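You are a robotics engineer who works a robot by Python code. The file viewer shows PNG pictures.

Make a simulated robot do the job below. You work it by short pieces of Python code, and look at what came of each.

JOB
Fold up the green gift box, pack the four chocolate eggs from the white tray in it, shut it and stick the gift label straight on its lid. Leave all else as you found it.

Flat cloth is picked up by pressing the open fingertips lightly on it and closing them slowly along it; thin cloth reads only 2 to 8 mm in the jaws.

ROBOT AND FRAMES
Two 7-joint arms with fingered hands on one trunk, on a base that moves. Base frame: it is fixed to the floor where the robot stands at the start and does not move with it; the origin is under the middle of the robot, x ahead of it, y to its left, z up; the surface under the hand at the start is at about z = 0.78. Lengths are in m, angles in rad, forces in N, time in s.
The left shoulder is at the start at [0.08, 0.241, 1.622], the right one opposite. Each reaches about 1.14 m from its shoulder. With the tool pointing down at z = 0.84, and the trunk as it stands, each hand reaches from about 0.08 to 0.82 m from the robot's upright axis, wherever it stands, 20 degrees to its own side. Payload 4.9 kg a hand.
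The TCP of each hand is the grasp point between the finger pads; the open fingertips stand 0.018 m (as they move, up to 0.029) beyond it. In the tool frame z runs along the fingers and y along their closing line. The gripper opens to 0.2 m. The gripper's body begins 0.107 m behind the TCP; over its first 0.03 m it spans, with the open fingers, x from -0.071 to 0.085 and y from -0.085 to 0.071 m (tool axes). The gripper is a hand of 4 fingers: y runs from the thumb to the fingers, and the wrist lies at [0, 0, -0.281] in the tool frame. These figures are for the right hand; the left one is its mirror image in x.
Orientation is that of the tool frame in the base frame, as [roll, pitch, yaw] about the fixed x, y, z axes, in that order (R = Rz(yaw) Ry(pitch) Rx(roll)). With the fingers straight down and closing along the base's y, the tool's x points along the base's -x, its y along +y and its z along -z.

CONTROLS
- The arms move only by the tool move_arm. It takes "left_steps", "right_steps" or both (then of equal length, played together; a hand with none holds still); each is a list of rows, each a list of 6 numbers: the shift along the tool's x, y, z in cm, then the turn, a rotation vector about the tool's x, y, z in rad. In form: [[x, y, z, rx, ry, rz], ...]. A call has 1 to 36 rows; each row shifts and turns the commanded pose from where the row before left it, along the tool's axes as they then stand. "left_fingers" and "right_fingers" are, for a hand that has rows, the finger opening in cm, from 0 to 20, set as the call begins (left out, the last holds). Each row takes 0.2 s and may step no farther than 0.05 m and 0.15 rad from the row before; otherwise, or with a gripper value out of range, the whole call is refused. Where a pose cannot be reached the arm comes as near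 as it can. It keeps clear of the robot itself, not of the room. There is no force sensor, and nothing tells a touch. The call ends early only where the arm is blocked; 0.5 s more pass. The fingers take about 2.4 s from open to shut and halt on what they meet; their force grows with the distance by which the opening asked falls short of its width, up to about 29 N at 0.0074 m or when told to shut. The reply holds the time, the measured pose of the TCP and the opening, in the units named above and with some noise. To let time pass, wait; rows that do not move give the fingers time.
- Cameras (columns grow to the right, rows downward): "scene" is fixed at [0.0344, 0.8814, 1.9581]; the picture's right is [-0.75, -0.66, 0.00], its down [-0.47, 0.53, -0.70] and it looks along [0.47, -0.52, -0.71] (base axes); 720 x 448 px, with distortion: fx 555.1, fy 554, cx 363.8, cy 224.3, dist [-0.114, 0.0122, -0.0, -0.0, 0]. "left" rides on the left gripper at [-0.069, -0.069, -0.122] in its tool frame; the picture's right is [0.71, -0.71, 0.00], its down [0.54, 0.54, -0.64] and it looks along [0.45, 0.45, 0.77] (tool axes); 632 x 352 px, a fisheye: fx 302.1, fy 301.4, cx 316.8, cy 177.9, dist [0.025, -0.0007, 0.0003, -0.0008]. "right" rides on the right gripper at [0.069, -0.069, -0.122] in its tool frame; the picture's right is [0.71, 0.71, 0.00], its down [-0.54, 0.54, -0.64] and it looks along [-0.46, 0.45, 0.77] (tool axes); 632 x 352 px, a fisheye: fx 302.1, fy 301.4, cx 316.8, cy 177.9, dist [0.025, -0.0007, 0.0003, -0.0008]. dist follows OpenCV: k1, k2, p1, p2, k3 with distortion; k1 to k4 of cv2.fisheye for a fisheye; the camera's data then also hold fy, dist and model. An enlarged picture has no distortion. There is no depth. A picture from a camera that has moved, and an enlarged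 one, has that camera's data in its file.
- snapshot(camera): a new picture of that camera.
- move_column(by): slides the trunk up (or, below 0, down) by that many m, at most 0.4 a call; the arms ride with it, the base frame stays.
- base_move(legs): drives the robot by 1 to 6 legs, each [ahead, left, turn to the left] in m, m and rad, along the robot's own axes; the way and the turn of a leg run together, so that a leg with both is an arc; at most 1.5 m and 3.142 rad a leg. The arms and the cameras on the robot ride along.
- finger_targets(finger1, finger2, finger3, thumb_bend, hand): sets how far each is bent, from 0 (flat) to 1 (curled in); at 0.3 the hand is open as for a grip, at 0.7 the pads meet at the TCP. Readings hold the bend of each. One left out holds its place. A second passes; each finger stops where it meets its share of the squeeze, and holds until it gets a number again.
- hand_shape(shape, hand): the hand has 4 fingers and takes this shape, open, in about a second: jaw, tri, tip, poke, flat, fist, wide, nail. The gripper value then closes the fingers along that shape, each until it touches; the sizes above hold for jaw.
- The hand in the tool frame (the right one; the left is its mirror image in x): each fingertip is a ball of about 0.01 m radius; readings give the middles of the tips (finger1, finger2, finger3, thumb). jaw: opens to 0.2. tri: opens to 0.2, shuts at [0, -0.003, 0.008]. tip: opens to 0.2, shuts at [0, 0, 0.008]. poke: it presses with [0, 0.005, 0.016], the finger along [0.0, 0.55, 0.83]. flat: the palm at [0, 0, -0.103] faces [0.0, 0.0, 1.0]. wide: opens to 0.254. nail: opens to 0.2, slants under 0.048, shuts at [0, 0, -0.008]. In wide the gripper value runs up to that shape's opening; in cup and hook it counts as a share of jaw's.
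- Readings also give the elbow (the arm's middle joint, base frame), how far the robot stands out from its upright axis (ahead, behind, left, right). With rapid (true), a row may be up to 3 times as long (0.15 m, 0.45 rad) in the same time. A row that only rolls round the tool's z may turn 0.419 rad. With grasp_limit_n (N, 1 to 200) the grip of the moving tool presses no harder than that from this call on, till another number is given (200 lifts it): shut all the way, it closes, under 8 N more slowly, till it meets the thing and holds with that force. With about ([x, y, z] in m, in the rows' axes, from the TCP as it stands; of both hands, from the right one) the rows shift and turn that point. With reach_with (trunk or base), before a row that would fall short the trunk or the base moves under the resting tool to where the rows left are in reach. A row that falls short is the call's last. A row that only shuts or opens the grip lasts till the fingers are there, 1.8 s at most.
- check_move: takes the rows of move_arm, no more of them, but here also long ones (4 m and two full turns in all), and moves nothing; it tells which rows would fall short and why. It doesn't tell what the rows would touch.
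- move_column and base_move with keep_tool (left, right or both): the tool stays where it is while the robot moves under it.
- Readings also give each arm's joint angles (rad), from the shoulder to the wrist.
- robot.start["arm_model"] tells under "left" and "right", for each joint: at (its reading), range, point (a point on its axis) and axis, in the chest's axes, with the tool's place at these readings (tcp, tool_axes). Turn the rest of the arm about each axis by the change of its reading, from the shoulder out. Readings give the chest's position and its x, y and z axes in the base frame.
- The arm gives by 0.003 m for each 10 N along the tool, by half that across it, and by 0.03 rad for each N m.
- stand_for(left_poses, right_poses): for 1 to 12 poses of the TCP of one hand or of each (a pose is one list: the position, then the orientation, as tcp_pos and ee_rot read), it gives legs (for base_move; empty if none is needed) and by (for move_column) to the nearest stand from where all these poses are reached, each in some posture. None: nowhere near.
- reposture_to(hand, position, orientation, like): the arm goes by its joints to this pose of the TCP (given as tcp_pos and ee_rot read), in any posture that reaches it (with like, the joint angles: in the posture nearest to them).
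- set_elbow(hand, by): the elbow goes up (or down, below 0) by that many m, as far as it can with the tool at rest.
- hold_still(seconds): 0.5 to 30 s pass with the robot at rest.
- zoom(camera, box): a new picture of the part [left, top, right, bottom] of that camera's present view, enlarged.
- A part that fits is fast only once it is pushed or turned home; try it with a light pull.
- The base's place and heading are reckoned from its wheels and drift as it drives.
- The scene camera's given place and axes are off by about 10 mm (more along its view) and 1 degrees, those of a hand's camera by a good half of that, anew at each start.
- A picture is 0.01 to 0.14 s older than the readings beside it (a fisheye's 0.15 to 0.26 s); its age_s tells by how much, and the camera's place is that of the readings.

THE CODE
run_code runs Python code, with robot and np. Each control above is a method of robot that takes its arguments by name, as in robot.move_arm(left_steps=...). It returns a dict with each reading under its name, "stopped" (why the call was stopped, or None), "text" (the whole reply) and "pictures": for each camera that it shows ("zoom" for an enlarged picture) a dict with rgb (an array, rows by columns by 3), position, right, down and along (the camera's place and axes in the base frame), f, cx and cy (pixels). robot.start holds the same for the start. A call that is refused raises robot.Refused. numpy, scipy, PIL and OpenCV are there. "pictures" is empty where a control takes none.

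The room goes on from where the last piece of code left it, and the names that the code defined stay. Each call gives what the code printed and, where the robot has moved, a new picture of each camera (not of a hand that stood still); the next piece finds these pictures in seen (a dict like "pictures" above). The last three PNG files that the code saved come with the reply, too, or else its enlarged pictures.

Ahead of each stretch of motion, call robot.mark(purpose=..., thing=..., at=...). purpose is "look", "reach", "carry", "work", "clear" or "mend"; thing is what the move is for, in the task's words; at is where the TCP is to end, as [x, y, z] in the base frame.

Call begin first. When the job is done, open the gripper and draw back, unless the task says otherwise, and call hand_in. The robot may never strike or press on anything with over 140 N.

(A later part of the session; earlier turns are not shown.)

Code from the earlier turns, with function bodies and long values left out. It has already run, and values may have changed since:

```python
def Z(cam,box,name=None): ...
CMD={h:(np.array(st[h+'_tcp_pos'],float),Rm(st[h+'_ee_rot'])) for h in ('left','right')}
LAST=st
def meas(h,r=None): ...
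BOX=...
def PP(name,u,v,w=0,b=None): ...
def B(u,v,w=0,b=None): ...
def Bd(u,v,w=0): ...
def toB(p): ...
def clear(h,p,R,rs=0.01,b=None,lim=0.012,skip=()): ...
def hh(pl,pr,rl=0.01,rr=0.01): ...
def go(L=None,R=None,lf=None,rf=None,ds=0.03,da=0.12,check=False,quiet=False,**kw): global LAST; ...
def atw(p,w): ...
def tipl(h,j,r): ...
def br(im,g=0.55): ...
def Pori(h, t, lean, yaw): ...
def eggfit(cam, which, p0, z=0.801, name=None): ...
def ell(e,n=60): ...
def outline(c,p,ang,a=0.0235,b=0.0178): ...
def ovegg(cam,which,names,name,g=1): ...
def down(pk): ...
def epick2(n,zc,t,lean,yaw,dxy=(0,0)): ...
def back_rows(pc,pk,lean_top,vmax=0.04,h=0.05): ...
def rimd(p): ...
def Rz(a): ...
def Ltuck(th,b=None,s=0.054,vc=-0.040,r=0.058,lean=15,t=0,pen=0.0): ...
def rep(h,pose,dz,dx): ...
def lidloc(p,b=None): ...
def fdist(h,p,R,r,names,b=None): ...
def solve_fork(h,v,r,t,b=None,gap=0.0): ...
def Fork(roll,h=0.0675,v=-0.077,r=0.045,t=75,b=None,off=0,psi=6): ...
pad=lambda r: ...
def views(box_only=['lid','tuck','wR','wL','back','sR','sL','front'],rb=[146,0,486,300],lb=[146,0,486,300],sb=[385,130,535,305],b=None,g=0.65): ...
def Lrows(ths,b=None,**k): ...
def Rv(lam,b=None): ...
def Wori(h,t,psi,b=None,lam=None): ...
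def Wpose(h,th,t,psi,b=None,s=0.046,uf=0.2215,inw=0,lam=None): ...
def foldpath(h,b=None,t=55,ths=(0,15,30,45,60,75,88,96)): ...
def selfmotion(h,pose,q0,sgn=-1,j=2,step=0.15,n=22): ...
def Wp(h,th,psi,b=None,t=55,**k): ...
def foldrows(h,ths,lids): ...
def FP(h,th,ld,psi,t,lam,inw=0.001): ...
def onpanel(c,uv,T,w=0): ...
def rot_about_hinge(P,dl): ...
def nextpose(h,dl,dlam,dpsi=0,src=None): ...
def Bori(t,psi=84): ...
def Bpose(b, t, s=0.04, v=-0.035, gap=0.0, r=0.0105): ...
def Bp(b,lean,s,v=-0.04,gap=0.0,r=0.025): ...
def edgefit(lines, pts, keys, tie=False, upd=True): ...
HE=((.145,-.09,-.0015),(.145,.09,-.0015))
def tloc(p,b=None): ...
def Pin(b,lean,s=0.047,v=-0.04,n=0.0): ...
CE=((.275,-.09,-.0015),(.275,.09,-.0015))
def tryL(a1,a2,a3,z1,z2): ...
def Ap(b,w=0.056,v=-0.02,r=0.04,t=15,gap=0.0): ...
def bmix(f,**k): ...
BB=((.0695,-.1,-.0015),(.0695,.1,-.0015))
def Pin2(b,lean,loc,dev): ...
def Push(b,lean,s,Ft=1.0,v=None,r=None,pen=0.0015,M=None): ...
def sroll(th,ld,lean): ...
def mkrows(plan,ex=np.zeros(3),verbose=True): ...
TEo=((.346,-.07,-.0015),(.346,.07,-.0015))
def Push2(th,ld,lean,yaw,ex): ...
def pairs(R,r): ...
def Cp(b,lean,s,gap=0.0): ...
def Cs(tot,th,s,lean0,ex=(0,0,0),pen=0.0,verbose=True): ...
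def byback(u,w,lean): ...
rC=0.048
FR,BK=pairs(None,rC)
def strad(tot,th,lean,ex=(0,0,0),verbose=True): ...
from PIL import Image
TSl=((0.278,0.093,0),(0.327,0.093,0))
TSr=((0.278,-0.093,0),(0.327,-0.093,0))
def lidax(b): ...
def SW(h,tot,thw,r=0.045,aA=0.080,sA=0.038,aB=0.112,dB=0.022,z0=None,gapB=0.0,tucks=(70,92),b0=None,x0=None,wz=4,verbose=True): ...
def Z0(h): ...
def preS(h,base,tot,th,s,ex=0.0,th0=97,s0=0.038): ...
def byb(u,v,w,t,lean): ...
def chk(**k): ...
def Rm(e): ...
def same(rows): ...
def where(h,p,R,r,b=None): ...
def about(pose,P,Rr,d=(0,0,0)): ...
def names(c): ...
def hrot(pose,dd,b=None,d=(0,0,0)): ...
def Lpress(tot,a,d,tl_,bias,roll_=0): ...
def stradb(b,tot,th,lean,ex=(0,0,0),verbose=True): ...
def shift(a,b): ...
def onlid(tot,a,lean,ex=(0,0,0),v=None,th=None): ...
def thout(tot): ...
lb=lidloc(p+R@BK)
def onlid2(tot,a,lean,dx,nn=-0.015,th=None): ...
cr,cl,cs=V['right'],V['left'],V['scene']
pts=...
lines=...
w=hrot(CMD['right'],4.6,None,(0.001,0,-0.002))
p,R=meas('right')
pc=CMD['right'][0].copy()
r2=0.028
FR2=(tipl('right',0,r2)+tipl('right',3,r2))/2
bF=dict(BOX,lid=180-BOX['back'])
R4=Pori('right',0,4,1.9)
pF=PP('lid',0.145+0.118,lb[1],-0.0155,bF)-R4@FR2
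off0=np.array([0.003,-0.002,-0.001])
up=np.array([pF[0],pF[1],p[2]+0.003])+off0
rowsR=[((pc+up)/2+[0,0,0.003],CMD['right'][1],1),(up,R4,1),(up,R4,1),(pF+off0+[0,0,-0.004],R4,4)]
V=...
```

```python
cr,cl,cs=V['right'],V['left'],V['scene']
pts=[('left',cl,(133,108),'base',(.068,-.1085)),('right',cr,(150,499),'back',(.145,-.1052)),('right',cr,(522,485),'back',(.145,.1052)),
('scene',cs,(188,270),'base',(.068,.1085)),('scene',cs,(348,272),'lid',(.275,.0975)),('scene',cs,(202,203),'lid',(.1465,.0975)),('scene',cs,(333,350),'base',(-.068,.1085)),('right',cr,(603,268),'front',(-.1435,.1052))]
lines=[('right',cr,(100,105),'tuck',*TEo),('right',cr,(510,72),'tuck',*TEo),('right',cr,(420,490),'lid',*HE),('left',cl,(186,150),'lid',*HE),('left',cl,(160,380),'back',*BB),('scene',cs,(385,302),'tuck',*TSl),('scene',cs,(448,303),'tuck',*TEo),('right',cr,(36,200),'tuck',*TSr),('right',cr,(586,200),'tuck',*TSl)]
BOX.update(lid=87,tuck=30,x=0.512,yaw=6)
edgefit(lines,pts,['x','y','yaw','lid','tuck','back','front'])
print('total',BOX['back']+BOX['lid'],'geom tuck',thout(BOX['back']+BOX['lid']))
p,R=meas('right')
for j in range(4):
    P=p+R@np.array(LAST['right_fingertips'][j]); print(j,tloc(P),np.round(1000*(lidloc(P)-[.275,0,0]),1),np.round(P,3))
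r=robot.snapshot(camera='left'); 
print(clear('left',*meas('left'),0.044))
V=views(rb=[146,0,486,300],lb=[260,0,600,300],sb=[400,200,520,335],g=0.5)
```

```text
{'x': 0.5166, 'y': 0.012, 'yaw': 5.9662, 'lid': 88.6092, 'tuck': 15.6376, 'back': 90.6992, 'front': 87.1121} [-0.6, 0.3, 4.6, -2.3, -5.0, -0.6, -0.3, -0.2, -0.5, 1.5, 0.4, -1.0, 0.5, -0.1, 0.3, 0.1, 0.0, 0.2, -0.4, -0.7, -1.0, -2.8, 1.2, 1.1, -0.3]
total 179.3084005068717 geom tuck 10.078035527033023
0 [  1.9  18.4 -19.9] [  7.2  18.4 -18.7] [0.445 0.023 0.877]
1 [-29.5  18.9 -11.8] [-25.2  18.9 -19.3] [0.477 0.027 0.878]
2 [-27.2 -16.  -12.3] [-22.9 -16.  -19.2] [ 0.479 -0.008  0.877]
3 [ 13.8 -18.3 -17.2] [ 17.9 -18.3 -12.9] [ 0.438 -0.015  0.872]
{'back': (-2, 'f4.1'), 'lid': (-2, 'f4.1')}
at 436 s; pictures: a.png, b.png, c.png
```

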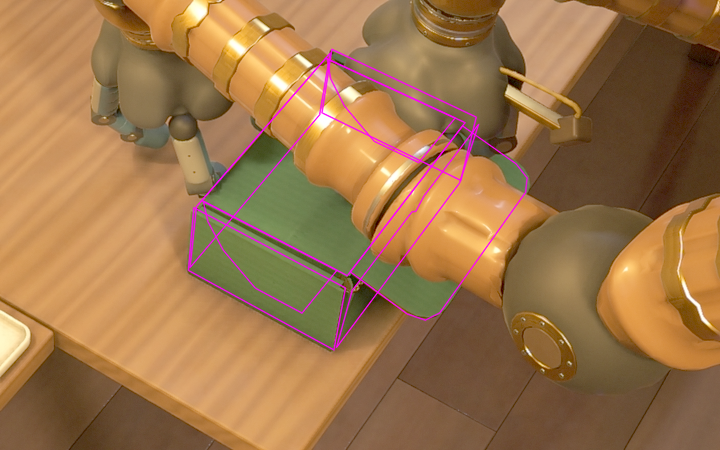

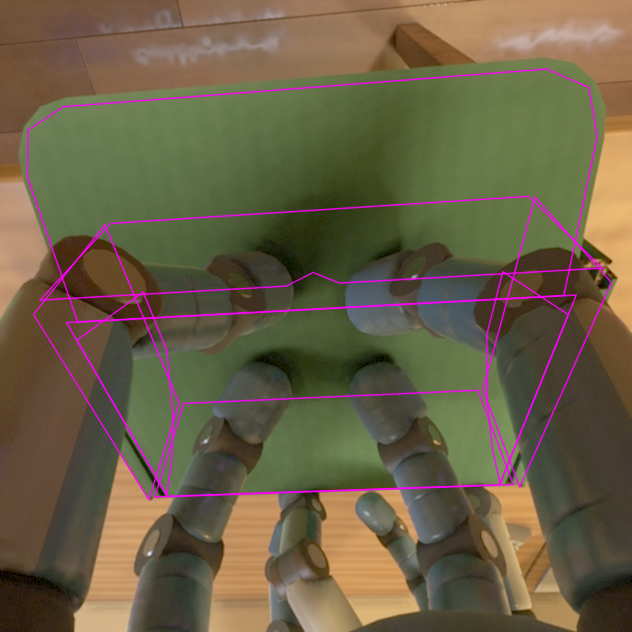

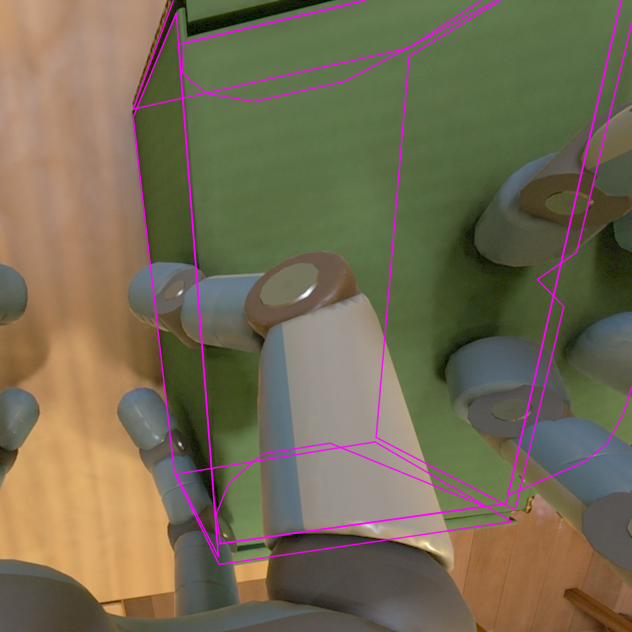

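```python
cr,cl,cs=V['right'],V['left'],V['scene']
lines=[('right',cr,(100,92),'tuck',*TEo),('right',cr,(510,60),'tuck',*TEo),('right',cr,(25,200),'tuck',*TSr),('right',cr,(596,190),'tuck',*TSl),('scene',cs,(448,302),'tuck',*TEo),('scene',cs,(385,301),'tuck',*TSl)]
edgefit(lines,[('scene',cs,(349,274),'lid',(.275,.0975))],['lid','tuck'],upd=False)
edgefit(lines,[],['tuck'])
z2=Z('scene',[440,265,490,300]); Image.fromarray(br(z2['rgb'],0.5)).resize((1080,675),Image.LANCZOS).save('a.png')
r=robot.snapshot(camera='right'); print([ (k,r[k]) for k in r if k.startswith('right_') or k=='t'])
```

```text
{'lid': 89.2707, 'tuck': 8.3401} [-1.1, 1.1, 2.4, 2.3, 0.9, -1.7, 0.7, -3.6]
{'tuck': 10.472} [2.6, 2.5, 0.7, -1.5, 0.9, -4.0]
[]
at 436 s; pictures: a.png
```

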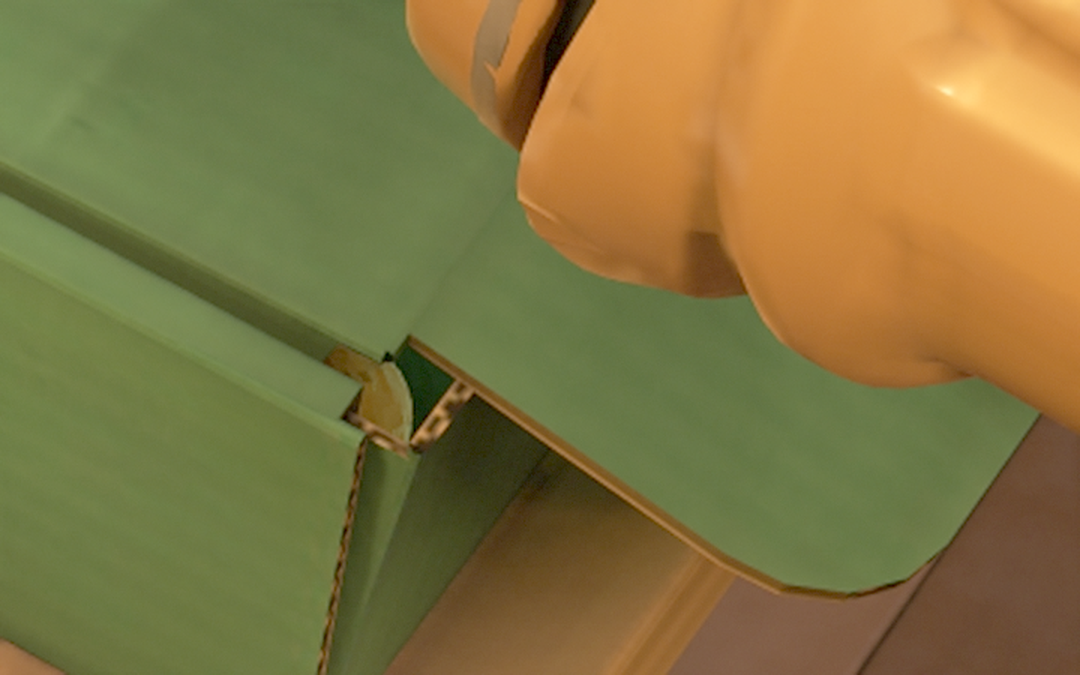

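```python
pc,Rc=CMD['right']; pRear=pc+Rc@((tipl('right',1,r2)+tipl('right',2,r2))/2)
w=about(CMD['right'],pRear,Rv(-5),(0,0,-0.0025))
robot.mark(purpose='mend',thing='tuck flap of the green gift box lid (ease its over-bent crease)',at=w[0].tolist())
go(R=[(*w,2),(*w,1)])
c1=Z('right',[146,0,486,300]); c2=Z('scene',[440,265,490,300])
Image.fromarray(br(c1['rgb'],0.5)).save('a.png'); Image.fromarray(br(c2['rgb'],0.5)).resize((1080,675),Image.LANCZOS).save('b.png')
```

```text
right tcp [0.4619 0.0095 0.8834] err mm [-0.1  0.3  6.7] rot err [ 0.003 -0.001 -0.002] w 0.0365 q [-0.017, 0.243, -0.565, 1.71, 0.141, -1.925, -0.204]
   tips [[0.0304, 0.0, 0.0097], [0.0002, 0.0279, 0.0083], [-0.0286, 0.001, 0.0083], [0.0003, -0.0279, 0.008]]
t 437.5 stopped None
at 438 s; pictures: scene, right, a.png, b.png
```

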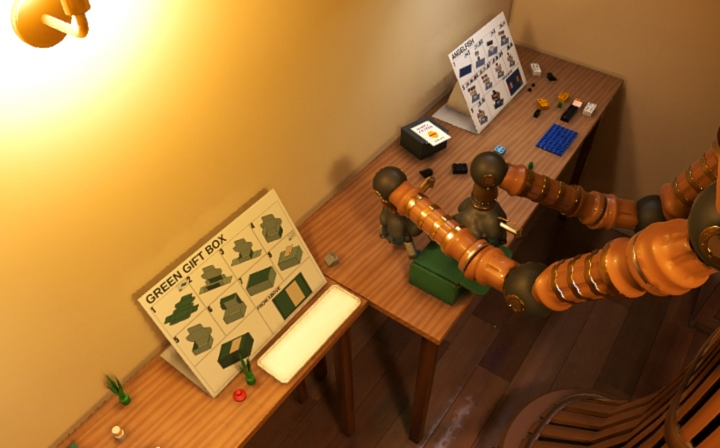

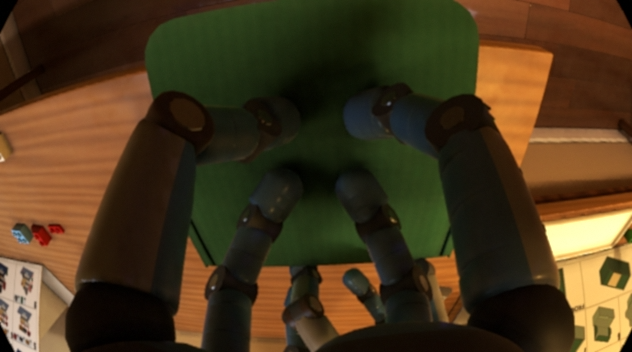

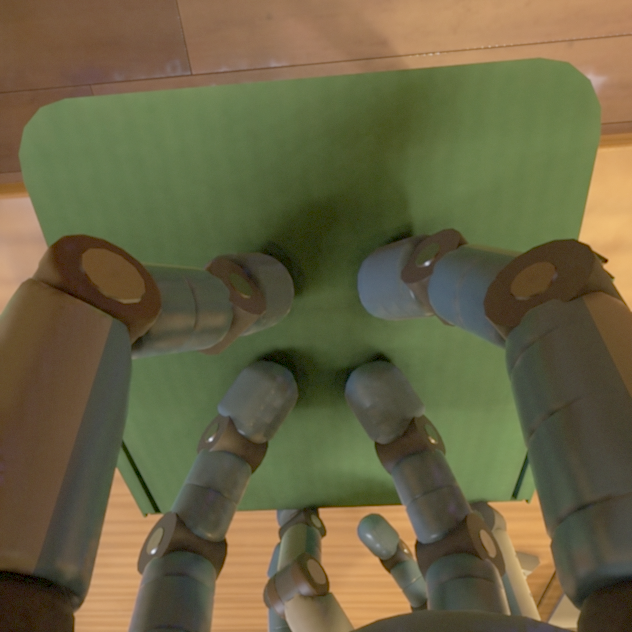

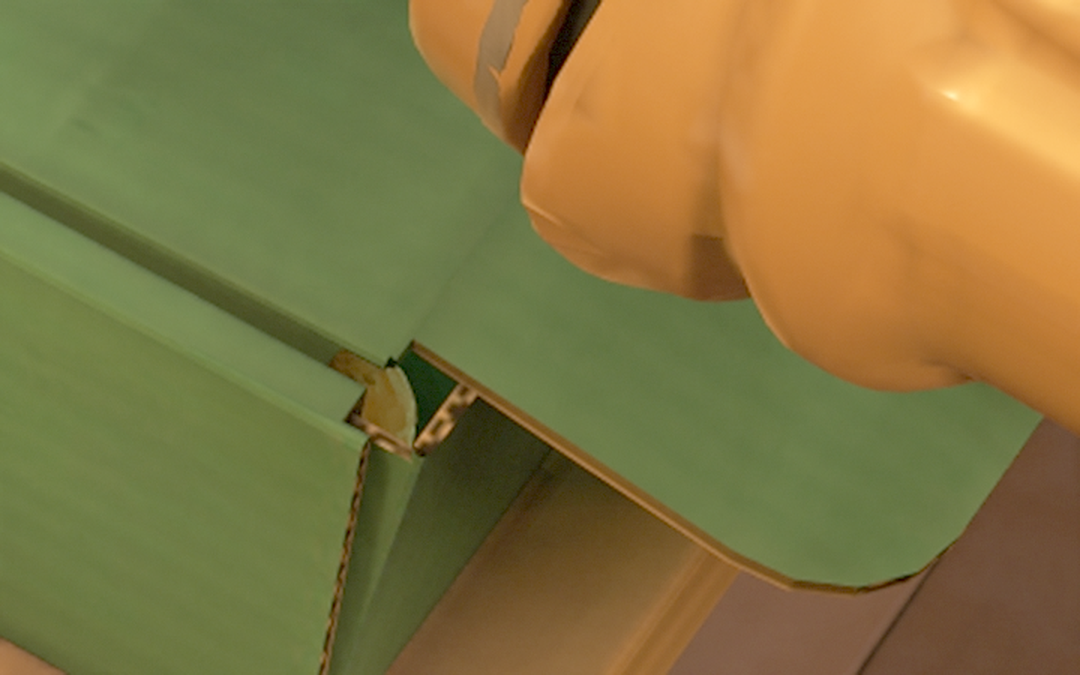

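```python
BOX.update(x=0.5160,tuck=7,lid=89)
vC=-0.002
def byb(u,v,w,t,lean): 
    R=Pori('right',t,lean,BOX['yaw']); return (B(u,v,w)-R@BK+[0.002,-0.002,0],R)
Hh=byb(-0.022,vC,0.184,0,13)
pc,Rc=CMD['right']
w1=(pc+[0,0,0.022],Rv(2)@Rc)
if chk(R=[(*w1,1),(*Hh,3)]):
    robot.mark(purpose='clear',thing='lid of the green gift box',at=Hh[0].tolist())
    go(R=[(*w1,1)],quiet=True)
    go(R=[(*Hh,3)],rf=7.6)
    V=views(b=dict(BOX,lid=150-BOX['back'],tuck=50),rb=[146,0,486,300],lb=[260,0,600,300],sb=[400,200,520,335],g=0.5)
```

```text
4 rows; every row is in reach
right tcp [0.4596 0.0018 0.9637] err mm [-2.  -0.3  0.8] rot err [-0.007  0.006  0.002] w 0.0765 q [0.014, 0.157, -0.602, 2.004, -0.023, -1.936, -0.314]
   tips [[0.0479, 0.0003, 0.0078], [0.0003, 0.0484, 0.0074], [-0.0484, 0.0007, 0.0081], [0.0002, -0.0473, 0.0083]]
t 439.3 stopped None
at 439 s; pictures: scene, right, a.png, b.png, c.png
```

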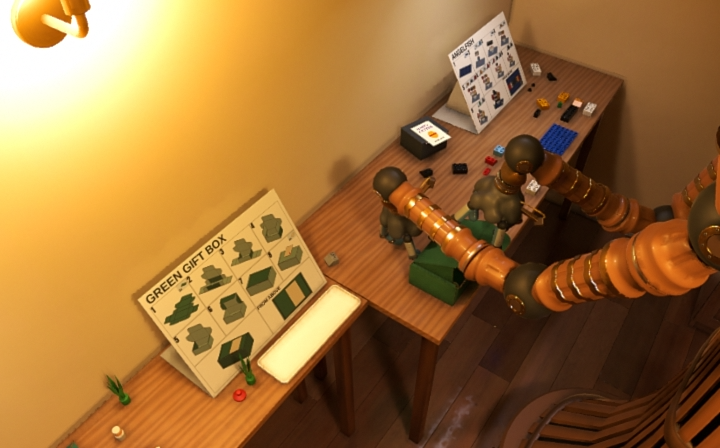

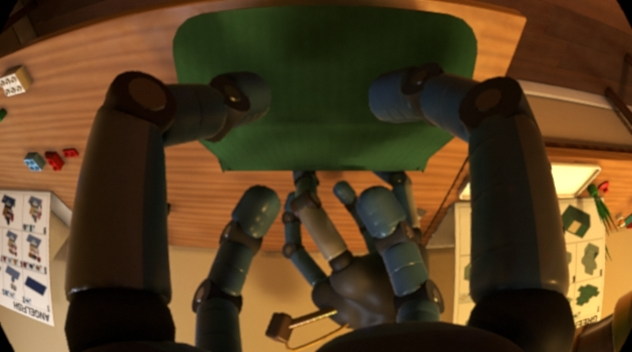

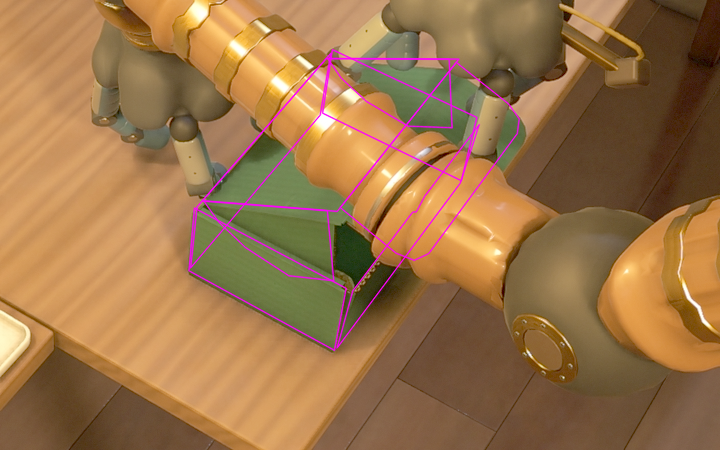

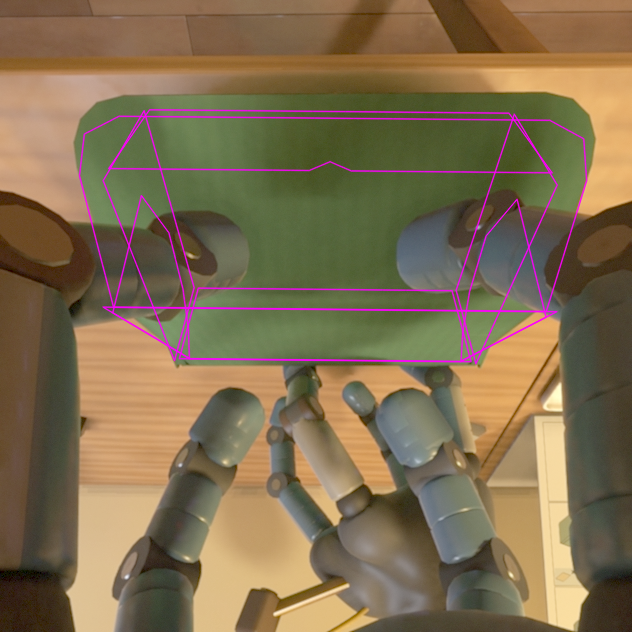

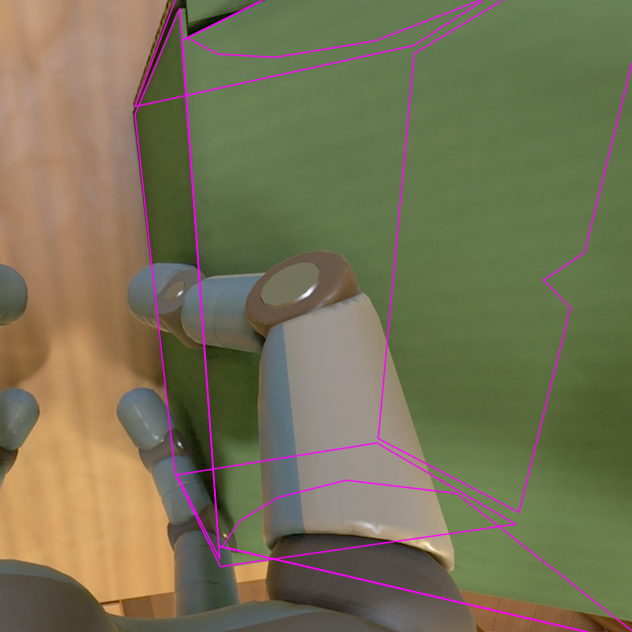

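```python
cr,cl,cs=V['right'],V['left'],V['scene']
pts=[('left',cl,(134,108),'base',(.068,-.1085)),('right',cr,(176,365),'back',(.145,-.1052)),('right',cr,(481,366),'back',(.145,.1052)),
('scene',cs,(188,270),'base',(.068,.1085)),('scene',cs,(202,203),'lid',(.1465,.0975)),('scene',cs,(334,350),'base',(-.068,.1085)),('scene',cs,(335,224),'wL',(.266,.0975)),('scene',cs,(349,293),'front',(-.1435,.1052))]
lines=[('right',cr,(140,95),'tuck',*TEo),('right',cr,(530,93),'tuck',*TEo),('right',cr,(320,365),'lid',*HE),('left',cl,(188,150),'lid',*HE),('left',cl,(162,380),'back',*BB),('scene',cs,(520,155),'tuck',*TEo),('scene',cs,(485,88),'tuck',*TSr),('right',cr,(78,175),'tuck',*TSr),('right',cr,(590,175),'tuck',*TSl),('right',cr,(320,296),'lid',*CE),('scene',cs,(400,66),'lid',(.15,-.0975,0),(.27,-.0975,0))]
BOX.update(lid=62,tuck=42)
edgefit(lines,pts,['x','y','yaw','lid','tuck','back','front'])
print('total',BOX['back']+BOX['lid'])
print(clear('left',*meas('left'),0.044),clear('right',*meas('right'),0.048,None,0.05))
V=views(rb=[146,0,486,300],lb=None,sb=[400,180,540,335],g=0.5)
```

```text
{'x': 0.5159, 'y': 0.0126, 'yaw': 6.1194, 'lid': 64.8032, 'tuck': 33.1771, 'back': 90.4426, 'front': 88.4526} [-0.4, 0.2, 3.1, -4.7, -7.2, -3.6, -0.1, 0.4, 0.4, -0.9, 0.3, 0.3, -1.8, -0.8, 0.6, -1.6, -0.4, 0.8, -2.2, 0.2, -0.3, 4.5, 1.0, 0.3, 0.2, -4.1, -0.6]
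total 155.24582658645022
{'back': (-1, 'f4.1'), 'lid': (-1, 'f4.1')} {'lid': (40, 'f1.2'), 'tuck': (29, 'f1.2')}
at 439 s; pictures: a.png, b.png
```

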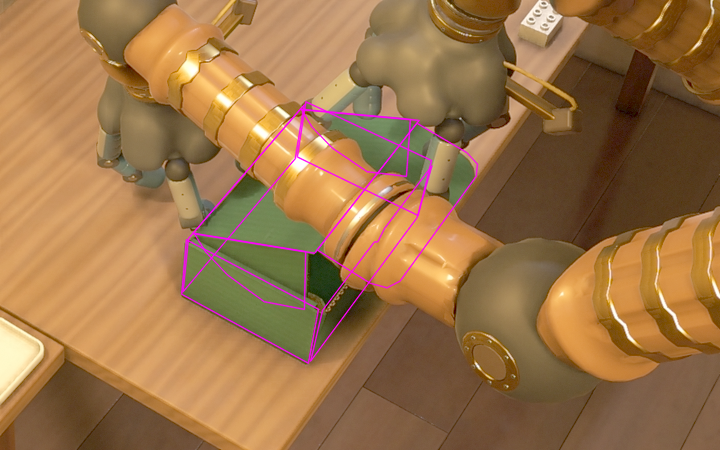

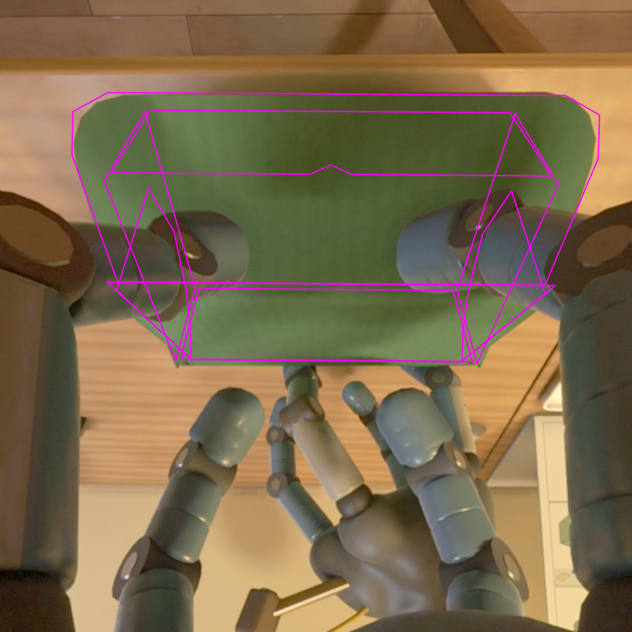

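```python
BOX.update(tuck=35,lid=64.3)
def Fp(tot,th,s,lean,bias=0,gap=0,up=0,verbose=True):
    b_=dict(BOX,lid=tot-BOX['back'],tuck=th); R=Pori('right',0,lean,BOX['yaw']); p=PP('tuck',0.275+s,vC,-0.0125-gap,b_)-R@FR
    if verbose: print(tot,th,np.round(toB(p+R@FR)*1000)[[0,2]],'rear',np.round((lidloc(p+R@BK,b_)-[.275,0,0])*1000)[[0,2]],'tip',np.round(toB(PP('tuck',.346,0,-0.0015,b_))*1000)[[0,2]],clear('right',p,R,rC,b_,0.012),hh(CMD['left'],(p,R),0.044,rC)[0])
    return (p+Bd(0.002+bias,0,up-0.001),R)
print('wall top',toB(PP('front',-.1435,0,0.0015)))
Ps=[Fp(155,35,0.057,14,0,0.003),Fp(156,48,0.055,17,0.001),Fp(157,64,0.053,23,0.003),Fp(156,80,0.051,29,0.004),Fp(150,87,0.050,29,0.005),Fp(144,93,0.050,28,0.005)]
Fp(145,106,0.048,30);Fp(151,106,0.048,33);Fp(155,104,0.046,36)
rowsR=[(*w,k) for w,k in zip(Ps,(2,2,2,2,2,2))]
ok=chk(R=rowsR)
```

```text
wall top [-0.06853933 -0.          0.07701297]
155 35 [-109.  139.] rear [  3. -23.] tip [-121.  123.] {'lid': (10, 'f2.2'), 'tuck': (3, 'f1.2')} 93
156 48 [-107.  120.] rear [ -5. -12.] tip [-117.  104.] {'lid': (0, 'f3.2'), 'tuck': (0, 'f1.2')} 89
157 64 [-100.  104.] rear [-13.  -7.] tip [-107.   84.] {'lid': (-6, 'f2.2'), 'tuck': (0, 'f1.2')} 84
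156 80 [-90.  96.] rear [-20.  -6.] tip [-92.  73.] {'lid': (-6, 'f2.2'), 'tuck': (0, 'f1.2')} 77
150 87 [-83. 108.] rear [-20.  -9.] tip [-85.  85.] {'lid': (-4, 'f3.2'), 'tuck': (0, 'f1.2')} 71
144 93 [-75. 120.] rear [-20. -10.] tip [-78.  96.] {'lid': (-2, 'f2.2'), 'tuck': (0, 'f1.2')} 66
145 106 [-67. 112.] rear [-30. -12.] tip [-64.  86.] {'lid': (-1, 'f2.2'), 'tuck': (0, 'f1.2')} 58
151 106 [-69.  98.] rear [-33. -10.] tip [-64.  73.] {'front': (8, 'f1.2'), 'lid': (-2, 'f2.2'), 'tuck': (0, 'f1.2')} 60
155 104 [-71.  91.] rear [-32. -12.] tip [-65.  64.] {'front': (1, 'f1.2'), 'lid': (-1, 'f2.2'), 'tuck': (0, 'f1.2')} 64
12 rows; every row is in reach
at 439 s; pictures: scene
```

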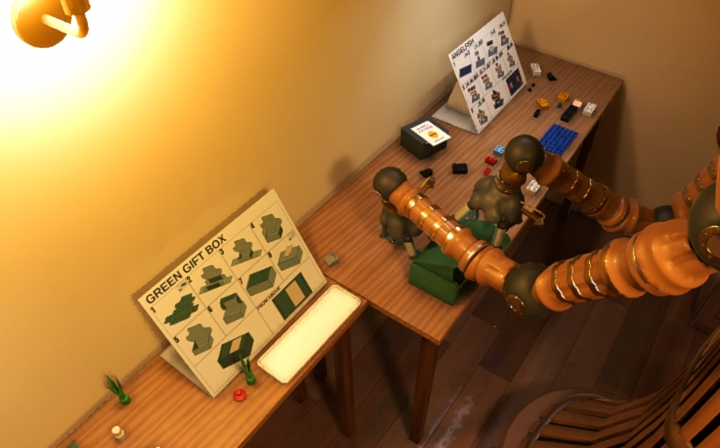

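```python
def Fp(tot,th,s,lean,bias=0,gap=0,up=0,r=0.068,verbose=True):
    F_=(tipl('right',0,r)+tipl('right',3,r))/2; K_=(tipl('right',1,r)+tipl('right',2,r))/2
    b_=dict(BOX,lid=tot-BOX['back'],tuck=th); R=Pori('right',0,lean,BOX['yaw']); p=PP('tuck',0.275+s,vC,-0.0125-gap,b_)-R@F_
    if verbose: print(tot,th,lean,np.round(toB(p+R@F_)*1000)[[0,2]],'rear',np.round((lidloc(p+R@K_,b_)-[.275,0,0])*1000)[[0,2]],'tip',np.round(toB(PP('tuck',.346,0,-0.0015,b_))*1000)[[0,2]],clear('right',p,R,r,b_,0.012),hh(CMD['left'],(p,R),0.044,r))
    return (p+Bd(0.002+bias,0,up-0.001),R)
Ps=[Fp(155,35,0.056,12,0,0.003),Fp(156,48,0.054,16,0.001),Fp(157,64,0.052,21,0.003),Fp(156,80,0.049,26,0.004),Fp(150,87,0.048,24,0.005),Fp(144,93,0.048,22,0.005)]
Fp(145,106,0.046,23);Fp(151,106,0.046,26);Fp(155,104,0.044,28)
rowsR=[(*w,k) for w,k in zip(Ps,(3,2,2,2,2,2))]
ok=chk(R=rowsR)
```

```text
155 35 12 [-108.  139.] rear [-22. -38.] tip [-121.  123.] {'tuck': (3, 'f4.2')} (70, 'lobe', 'f2.1')
156 48 16 [-106.  121.] rear [-28. -30.] tip [-117.  104.] {'tuck': (0, 'f4.2')} (68, 'f4.0', 'f3.2')
157 64 21 [-100.  105.] rear [-35. -26.] tip [-107.   84.] {'tuck': (0, 'f4.2')} (64, 'f4.0', 'f3.2')
156 80 26 [-89.  98.] rear [-41. -28.] tip [-92.  73.] {'tuck': (0, 'f4.2')} (57, 'f4.0', 'f3.2')
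150 87 24 [-82. 110.] rear [-42. -31.] tip [-85.  85.] {'tuck': (0, 'f1.2')} (53, 'f4.0', 'f3.2')
144 93 22 [-74. 121.] rear [-41. -33.] tip [-78.  96.] {'tuck': (0, 'f1.2')} (46, 'lobe', 'f2.1')
145 106 23 [-66. 114.] rear [-52. -34.] tip [-64.  86.] {'tuck': (0, 'f1.2')} (40, 'lobe', 'f2.1')
151 106 26 [-69. 100.] rear [-56. -31.] tip [-64.  73.] {'front': (10, 'f1.2'), 'tuck': (0, 'f4.2')} (41, 'f4.0', 'f3.2')
155 104 28 [-71.  93.] rear [-56. -31.] tip [-65.  64.] {'front': (3, 'f1.2'), 'tuck': (0, 'f1.2')} (43, 'f4.0', 'f3.2')
13 rows; every row is in reach
at 439 s; pictures: scene
```

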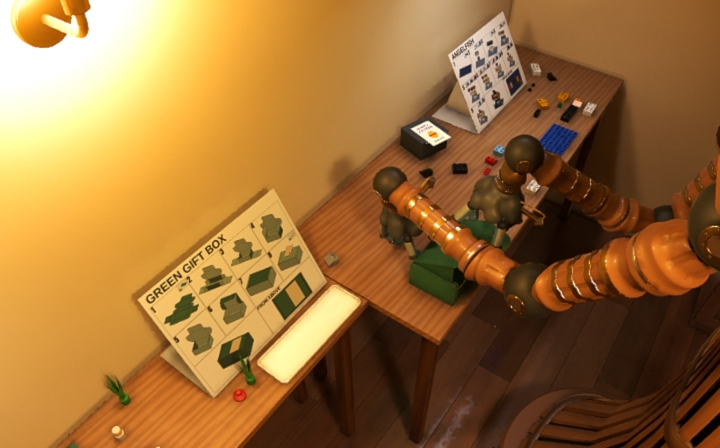

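```python
Ps=[Fp(155,35,0.057,12,0,0.003),Fp(156,48,0.055,13,0.001),Fp(157,64,0.052,17,0.003),Fp(156,80,0.049,21,0.004),Fp(150,87,0.048,20,0.005),Fp(144,93,0.048,18,0.005)]
rowsR=[(*w,k) for w,k in zip(Ps,(3,2,2,2,2,2))]
if chk(R=rowsR):
    robot.mark(purpose='work',thing='tuck flap of the green gift box lid',at=Ps[-1][0].tolist())
    go(R=rowsR,rf=11.6)
    V=views(b=dict(BOX,lid=144-BOX['back'],tuck=93),rb=[146,0,486,300],lb=[260,0,600,300],sb=[400,200,520,335],g=0.5)
```

```text
155 35 12 [-109.  139.] rear [-21. -38.] tip [-121.  123.] {'tuck': (3, 'f4.2')} (71, 'lobe', 'f2.1')
156 48 13 [-107.  120.] rear [-31. -25.] tip [-117.  104.] {'tuck': (0, 'f1.2')} (67, 'f4.0', 'f3.2')
157 64 17 [-100.  105.] rear [-40. -21.] tip [-107.   84.] {'lid': (8, 'f2.2'), 'tuck': (0, 'f4.2')} (61, 'f4.0', 'f3.2')
156 80 21 [-89.  98.] rear [-47. -22.] tip [-92.  73.] {'lid': (9, 'f2.2'), 'tuck': (0, 'f1.2')} (54, 'f4.0', 'f3.2')
150 87 20 [-82. 110.] rear [-47. -26.] tip [-85.  85.] {'tuck': (0, 'f4.2')} (49, 'f4.0', 'f3.2')
144 93 18 [-74. 121.] rear [-47. -29.] tip [-78.  96.] {'tuck': (0, 'f4.2')} (44, 'lobe', 'f2.1')
13 rows; every row is in reach
right tcp [0.4909 0.0089 0.9234] err mm [-1.2  0.8  2. ] rot err [-0.008  0.009  0.006] w 0.1161 q [0.017, 0.127, -0.597, 1.909, -0.073, -1.742, -0.337]
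   tips [[0.0683, -0.0001, 0.0076], [0.0004, 0.0663, 0.0083], [-0.068, -0.0001, 0.0086], [0.0002, -0.0669, 0.0081]]
t 442.4 stopped None
at 442 s; pictures: scene, right, left, a.png, b.png, c.png
```

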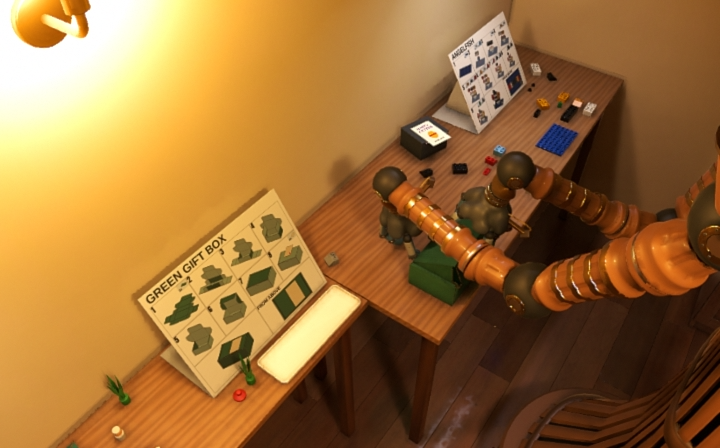

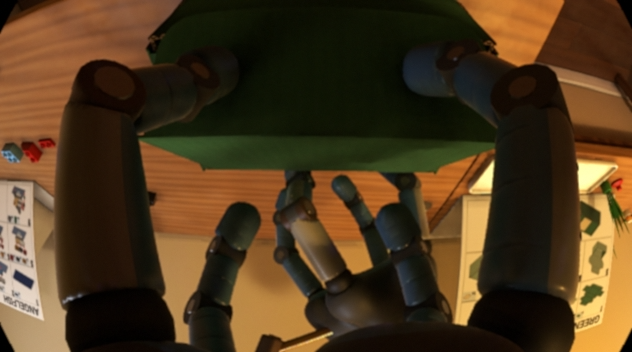

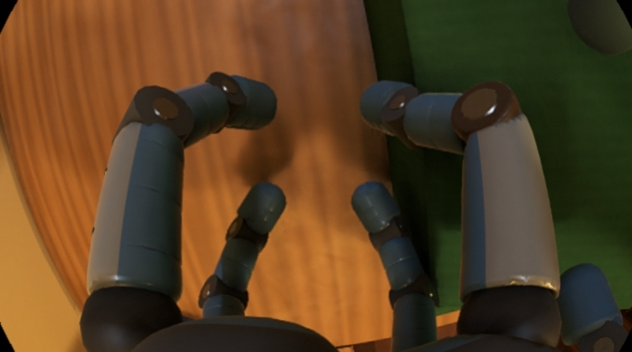

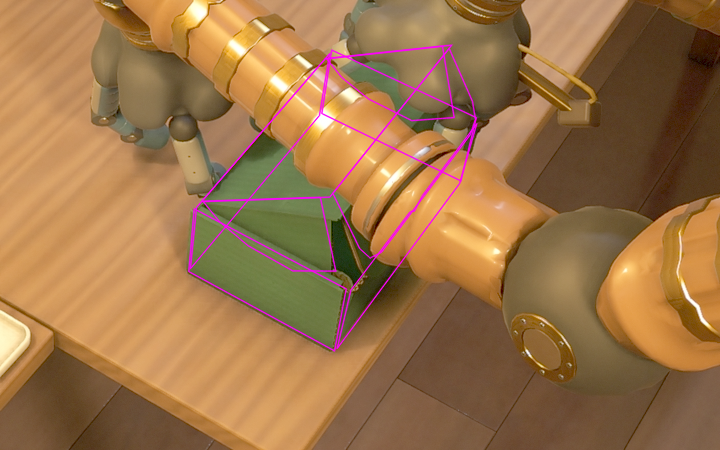

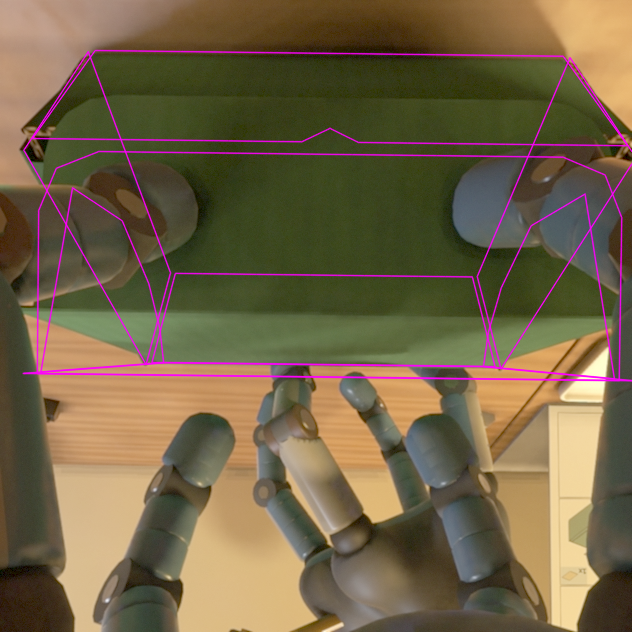

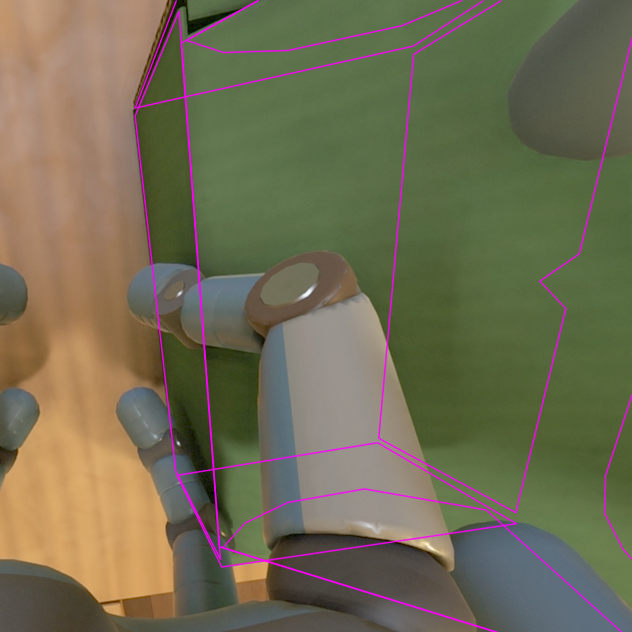

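```python
cr,cl,cs=V['right'],V['left'],V['scene']
pts=[('left',cl,(134,108),'base',(.068,-.1085)),('right',cr,(143,364),'back',(.145,-.1052)),('right',cr,(503,369),'back',(.145,.1052)),('right',cr,(88,52),'base',(-.068,-.1052)),('right',cr,(572,58),'base',(-.068,.1052)),('right',cr,(24,129),'front',(-.1435,-.1052)),
('scene',cs,(188,270),'base',(.068,.1085)),('scene',cs,(202,203),'lid',(.1465,.0975)),('scene',cs,(334,350),'base',(-.068,.1085)),('scene',cs,(330,221),'wL',(.266,.0975)),('scene',cs,(349,293),'front',(-.1435,.1052))]
lines=[('right',cr,(130,95),'tuck',*TEo),('right',cr,(530,101),'tuck',*TEo),('right',cr,(250,366),'lid',*HE),('left',cl,(188,150),'lid',*HE),('left',cl,(162,380),'back',*BB),('right',cr,(100,312),'lid',*CE),('right',cr,(560,318),'lid',*CE),('scene',cs,(355,250),'tuck',*TSl)]
BOX.update(lid=63,tuck=82)
edgefit(lines,pts,['x','y','yaw','lid','tuck','back','front'])
print('total',BOX['back']+BOX['lid'])
p,R=meas('right')
for j in range(4):
    P=p+R@np.array(LAST['right_fingertips'][j]); print(j,tloc(P),np.round(1000*(lidloc(P)-[.275,0,0]),1),np.round(toB(P),3))
print('tip',toB(PP('tuck',.346,0,0)),'wall',toB(PP('front',-.1435,0,0)))
z2=Z('scene',[440,250,490,300]); Image.fromarray(br(z2['rgb'],0.5)).resize((1080,675),Image.LANCZOS).save('a.png')
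z1=Z('right',[140,20,280,150]); Image.fromarray(br(z1['rgb'],0.4)).resize((948,948),Image.LANCZOS).save('b.png')
```

```text
{'x': 0.5162, 'y': 0.0128, 'yaw': 6.027, 'lid': 63.1477, 'tuck': 88.7927, 'back': 90.4658, 'front': 85.8821} [-0.4, -0.1, 5.6, -1.2, -5.8, -1.6, 4.4, -0.9, -5.7, -0.6, 1.7, -0.2, -0.4, 0.2, 0.1, -1.0, -0.0, 0.3, -0.4, -1.2, 2.1, -0.6, 0.2, 0.0, -0.1, 0.1, -0.2, -0.3, -0.3, -0.4]
total 153.61349668764697
0 [ 21.5  46.5 -12.2] [12.7 46.5 21.3] [-0.07   0.047  0.123]
1 [-45.2  46.4  55.4] [-56.4  46.4 -44. ] [0.021 0.046 0.151]
2 [-46.9 -48.9  57. ] [-58.  -48.9 -45.6] [ 0.023 -0.049  0.151]
3 [ 20.3 -48.8 -10.8] [ 11.2 -48.8  20.1] [-0.068 -0.049  0.123]
tip [-0.0819693  0.         0.0733486] wall [-0.07342164  0.          0.07680508]
at 442 s; pictures: a.png, b.png
```

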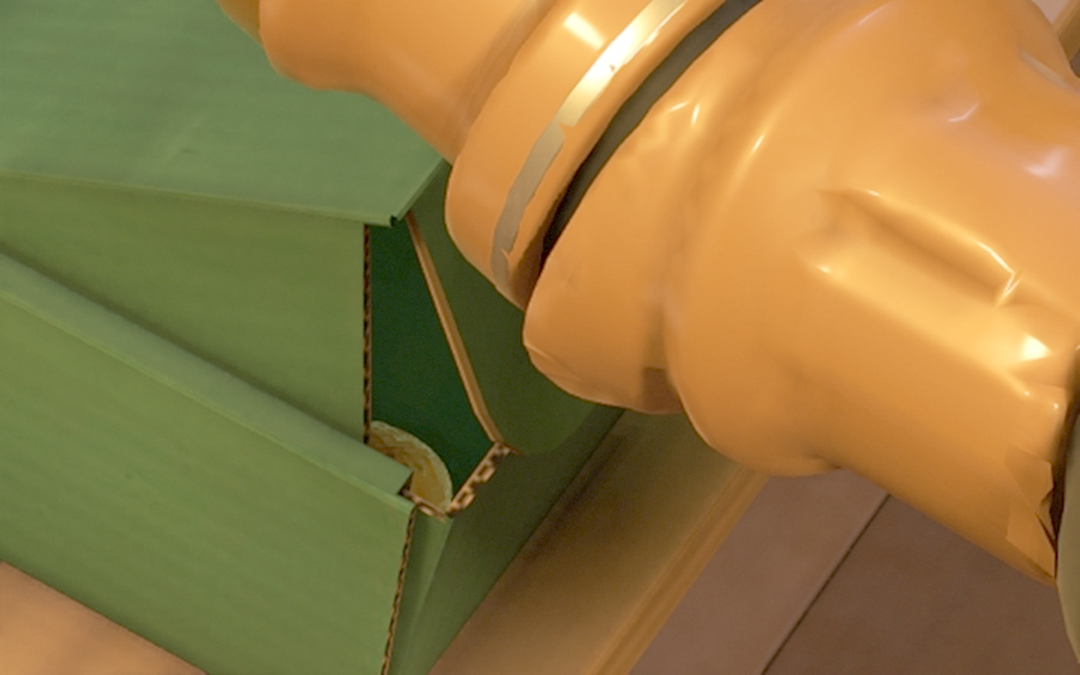

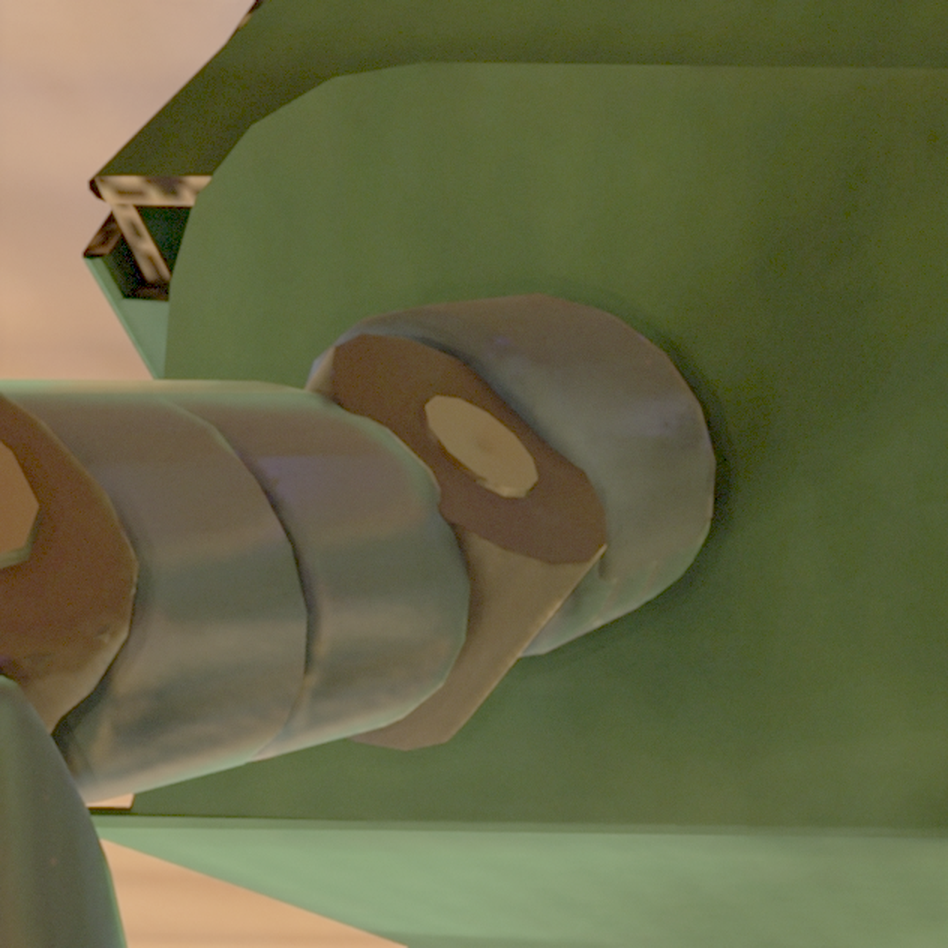

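```python
r3=0.068; F3=(tipl('right',0,r3)+tipl('right',3,r3))/2
p,R=meas('right'); offR=CMD['right'][0]-p; lt=tloc(p+R@F3)/1000; print(lt,offR)
def Fq(tot,th,s,lean,bias=0,verbose=True):
    b_=dict(BOX,lid=tot-BOX['back'],tuck=th); R=Pori('right',0,lean,6.12); p=PP('tuck',0.275+s,lt[1],lt[2],b_)-R@F3
    if verbose: print(tot,th,lean,np.round(toB(p+R@F3)*1000)[[0,2]],'tip',np.round(toB(PP('tuck',.346,0,-0.0015,b_))*1000)[[0,2]],clear('right',p,R,r3,b_,0.012),hh(CMD['left'],(p,R),0.044,r3))
    return (p+offR+Bd(bias,0),R)
Ps=[Fq(149,90,lt[0],17,0.0005),Fq(145,93,lt[0],17,0.001),Fq(144.5,105,lt[0]-0.001,24,0.002)]
rowsR=[(*w,k) for w,k in zip(Ps,(2,2,2))]
if chk(R=rowsR):
    robot.mark(purpose='work',thing='tuck flap of the green gift box lid',at=Ps[-1][0].tolist())
    go(R=rowsR)
    V=views(b=dict(BOX,lid=144.5-BOX['back'],tuck=105),rb=[146,0,486,300],lb=None,sb=[400,200,520,335],g=0.5)
```

```text
[ 0.0211 -0.0017 -0.0115] [ 0.00123512 -0.00081905 -0.00197142]
149 90 17 [-65. 133.] tip [-82.  85.] {'lid': (11, 'f4.2'), 'tuck': (-1, 'f4.2')} (31, 'lobe', 'f2.1')
145 93 17 [-60. 141.] tip [-78.  94.] {'lid': (11, 'f4.2'), 'tuck': (-1, 'f4.2')} (26, 'lobe', 'f2.1')
144.5 105 24 [-56. 139.] tip [-65.  88.] {'lid': (11, 'f4.2'), 'tuck': (-1, 'f4.2')} (26, 'lobe', 'f2.2')
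6 rows; every row is in reach
right tcp [0.5002 0.009  0.9433] err mm [-3.9  0.1  0.7] rot err [-0.007  0.012  0.01 ] w 0.1154 q [0.019, 0.099, -0.6, 1.967, -0.131, -1.681, -0.354]
   tips [[0.0673, -0.0002, 0.0082], [0.0004, 0.0663, 0.0083], [-0.068, -0.0001, 0.0086], [0.0002, -0.0669, 0.0081]]
t 444.1 stopped None
at 444 s; pictures: scene, right, a.png, b.png
```

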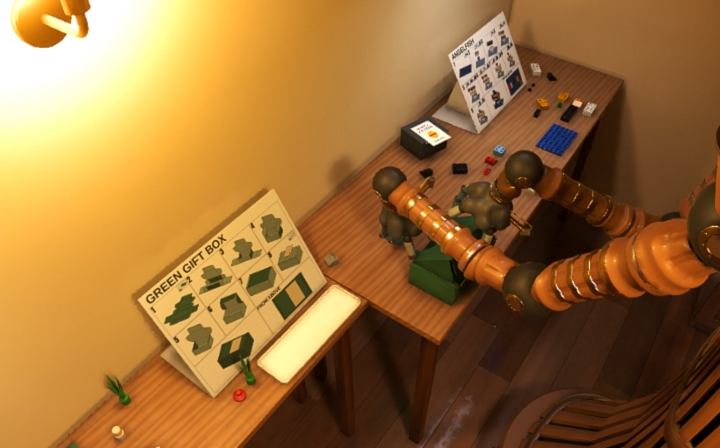

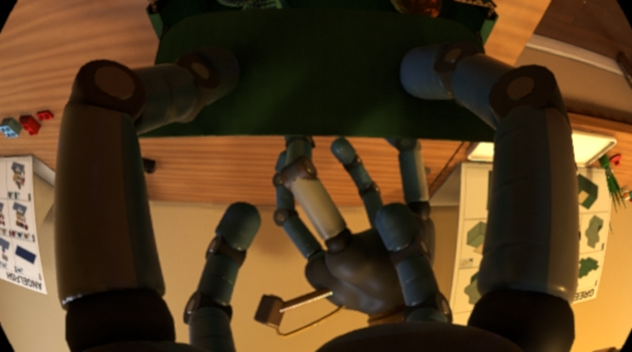

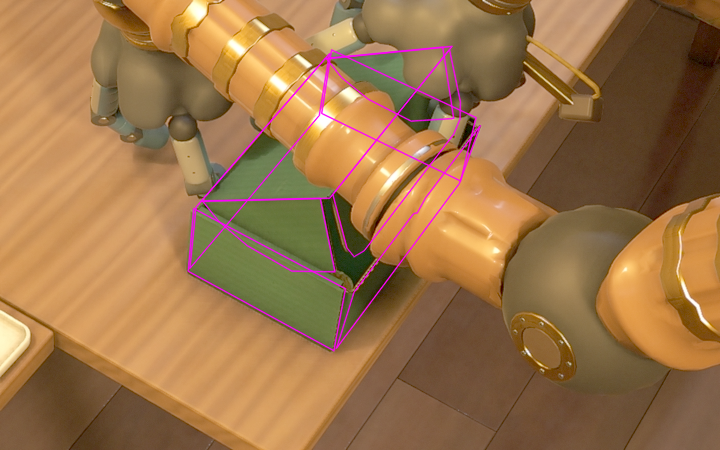

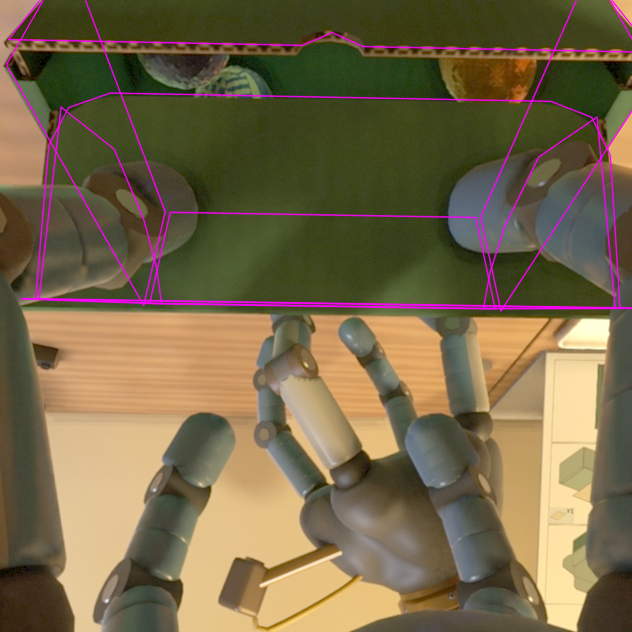

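```python
s0=lt[0]-0.001
Ps=[Fq(151,104,s0,26,0.002),Fq(158,101,s0-0.0005,27,0.002),Fq(165,97,s0-0.001,27,0.002)]
rowsR=[(*w,k) for w,k in zip(Ps,(2,2,2))]
if chk(R=rowsR):
    robot.mark(purpose='work',thing='lid of the green gift box',at=Ps[-1][0].tolist())
    go(R=rowsR)
    V=views(b=dict(BOX,lid=165-BOX['back'],tuck=97),rb=[146,0,486,300],lb=None,sb=[400,200,520,335],g=0.5)
```

```text
151 104 26 [-63. 125.] tip [-66.  73.] {'lid': (11, 'f4.2'), 'tuck': (-1, 'f4.2')} (37, 'lobe', 'f2.2')
158 101 27 [-68. 110.] tip [-68.  58.] {'lid': (10, 'f4.2'), 'tuck': (-1, 'f4.2')} (45, 'f4.0', 'f3.2')
165 97 27 [-72.  95.] tip [-70.  42.] {'front': (6, 'f1.2'), 'lid': (9, 'f4.2'), 'tuck': (-1, 'f4.2')} (43, 'f4.0', 'f3.2')
6 rows; every row is in reach
right tcp [0.4847 0.008  0.9025] err mm [-2.1  0.9  2.2] rot err [-0.005  0.01   0.002] w 0.1153 q [0.026, -0.009, -0.597, 1.948, -0.208, -1.52, -0.361]
   tips [[0.0673, -0.0002, 0.0082], [0.0004, 0.0663, 0.0083], [-0.068, -0.0001, 0.0086], [0.0002, -0.0669, 0.0081]]
t 445.9 stopped None
at 446 s; pictures: scene, right, a.png, b.png
```

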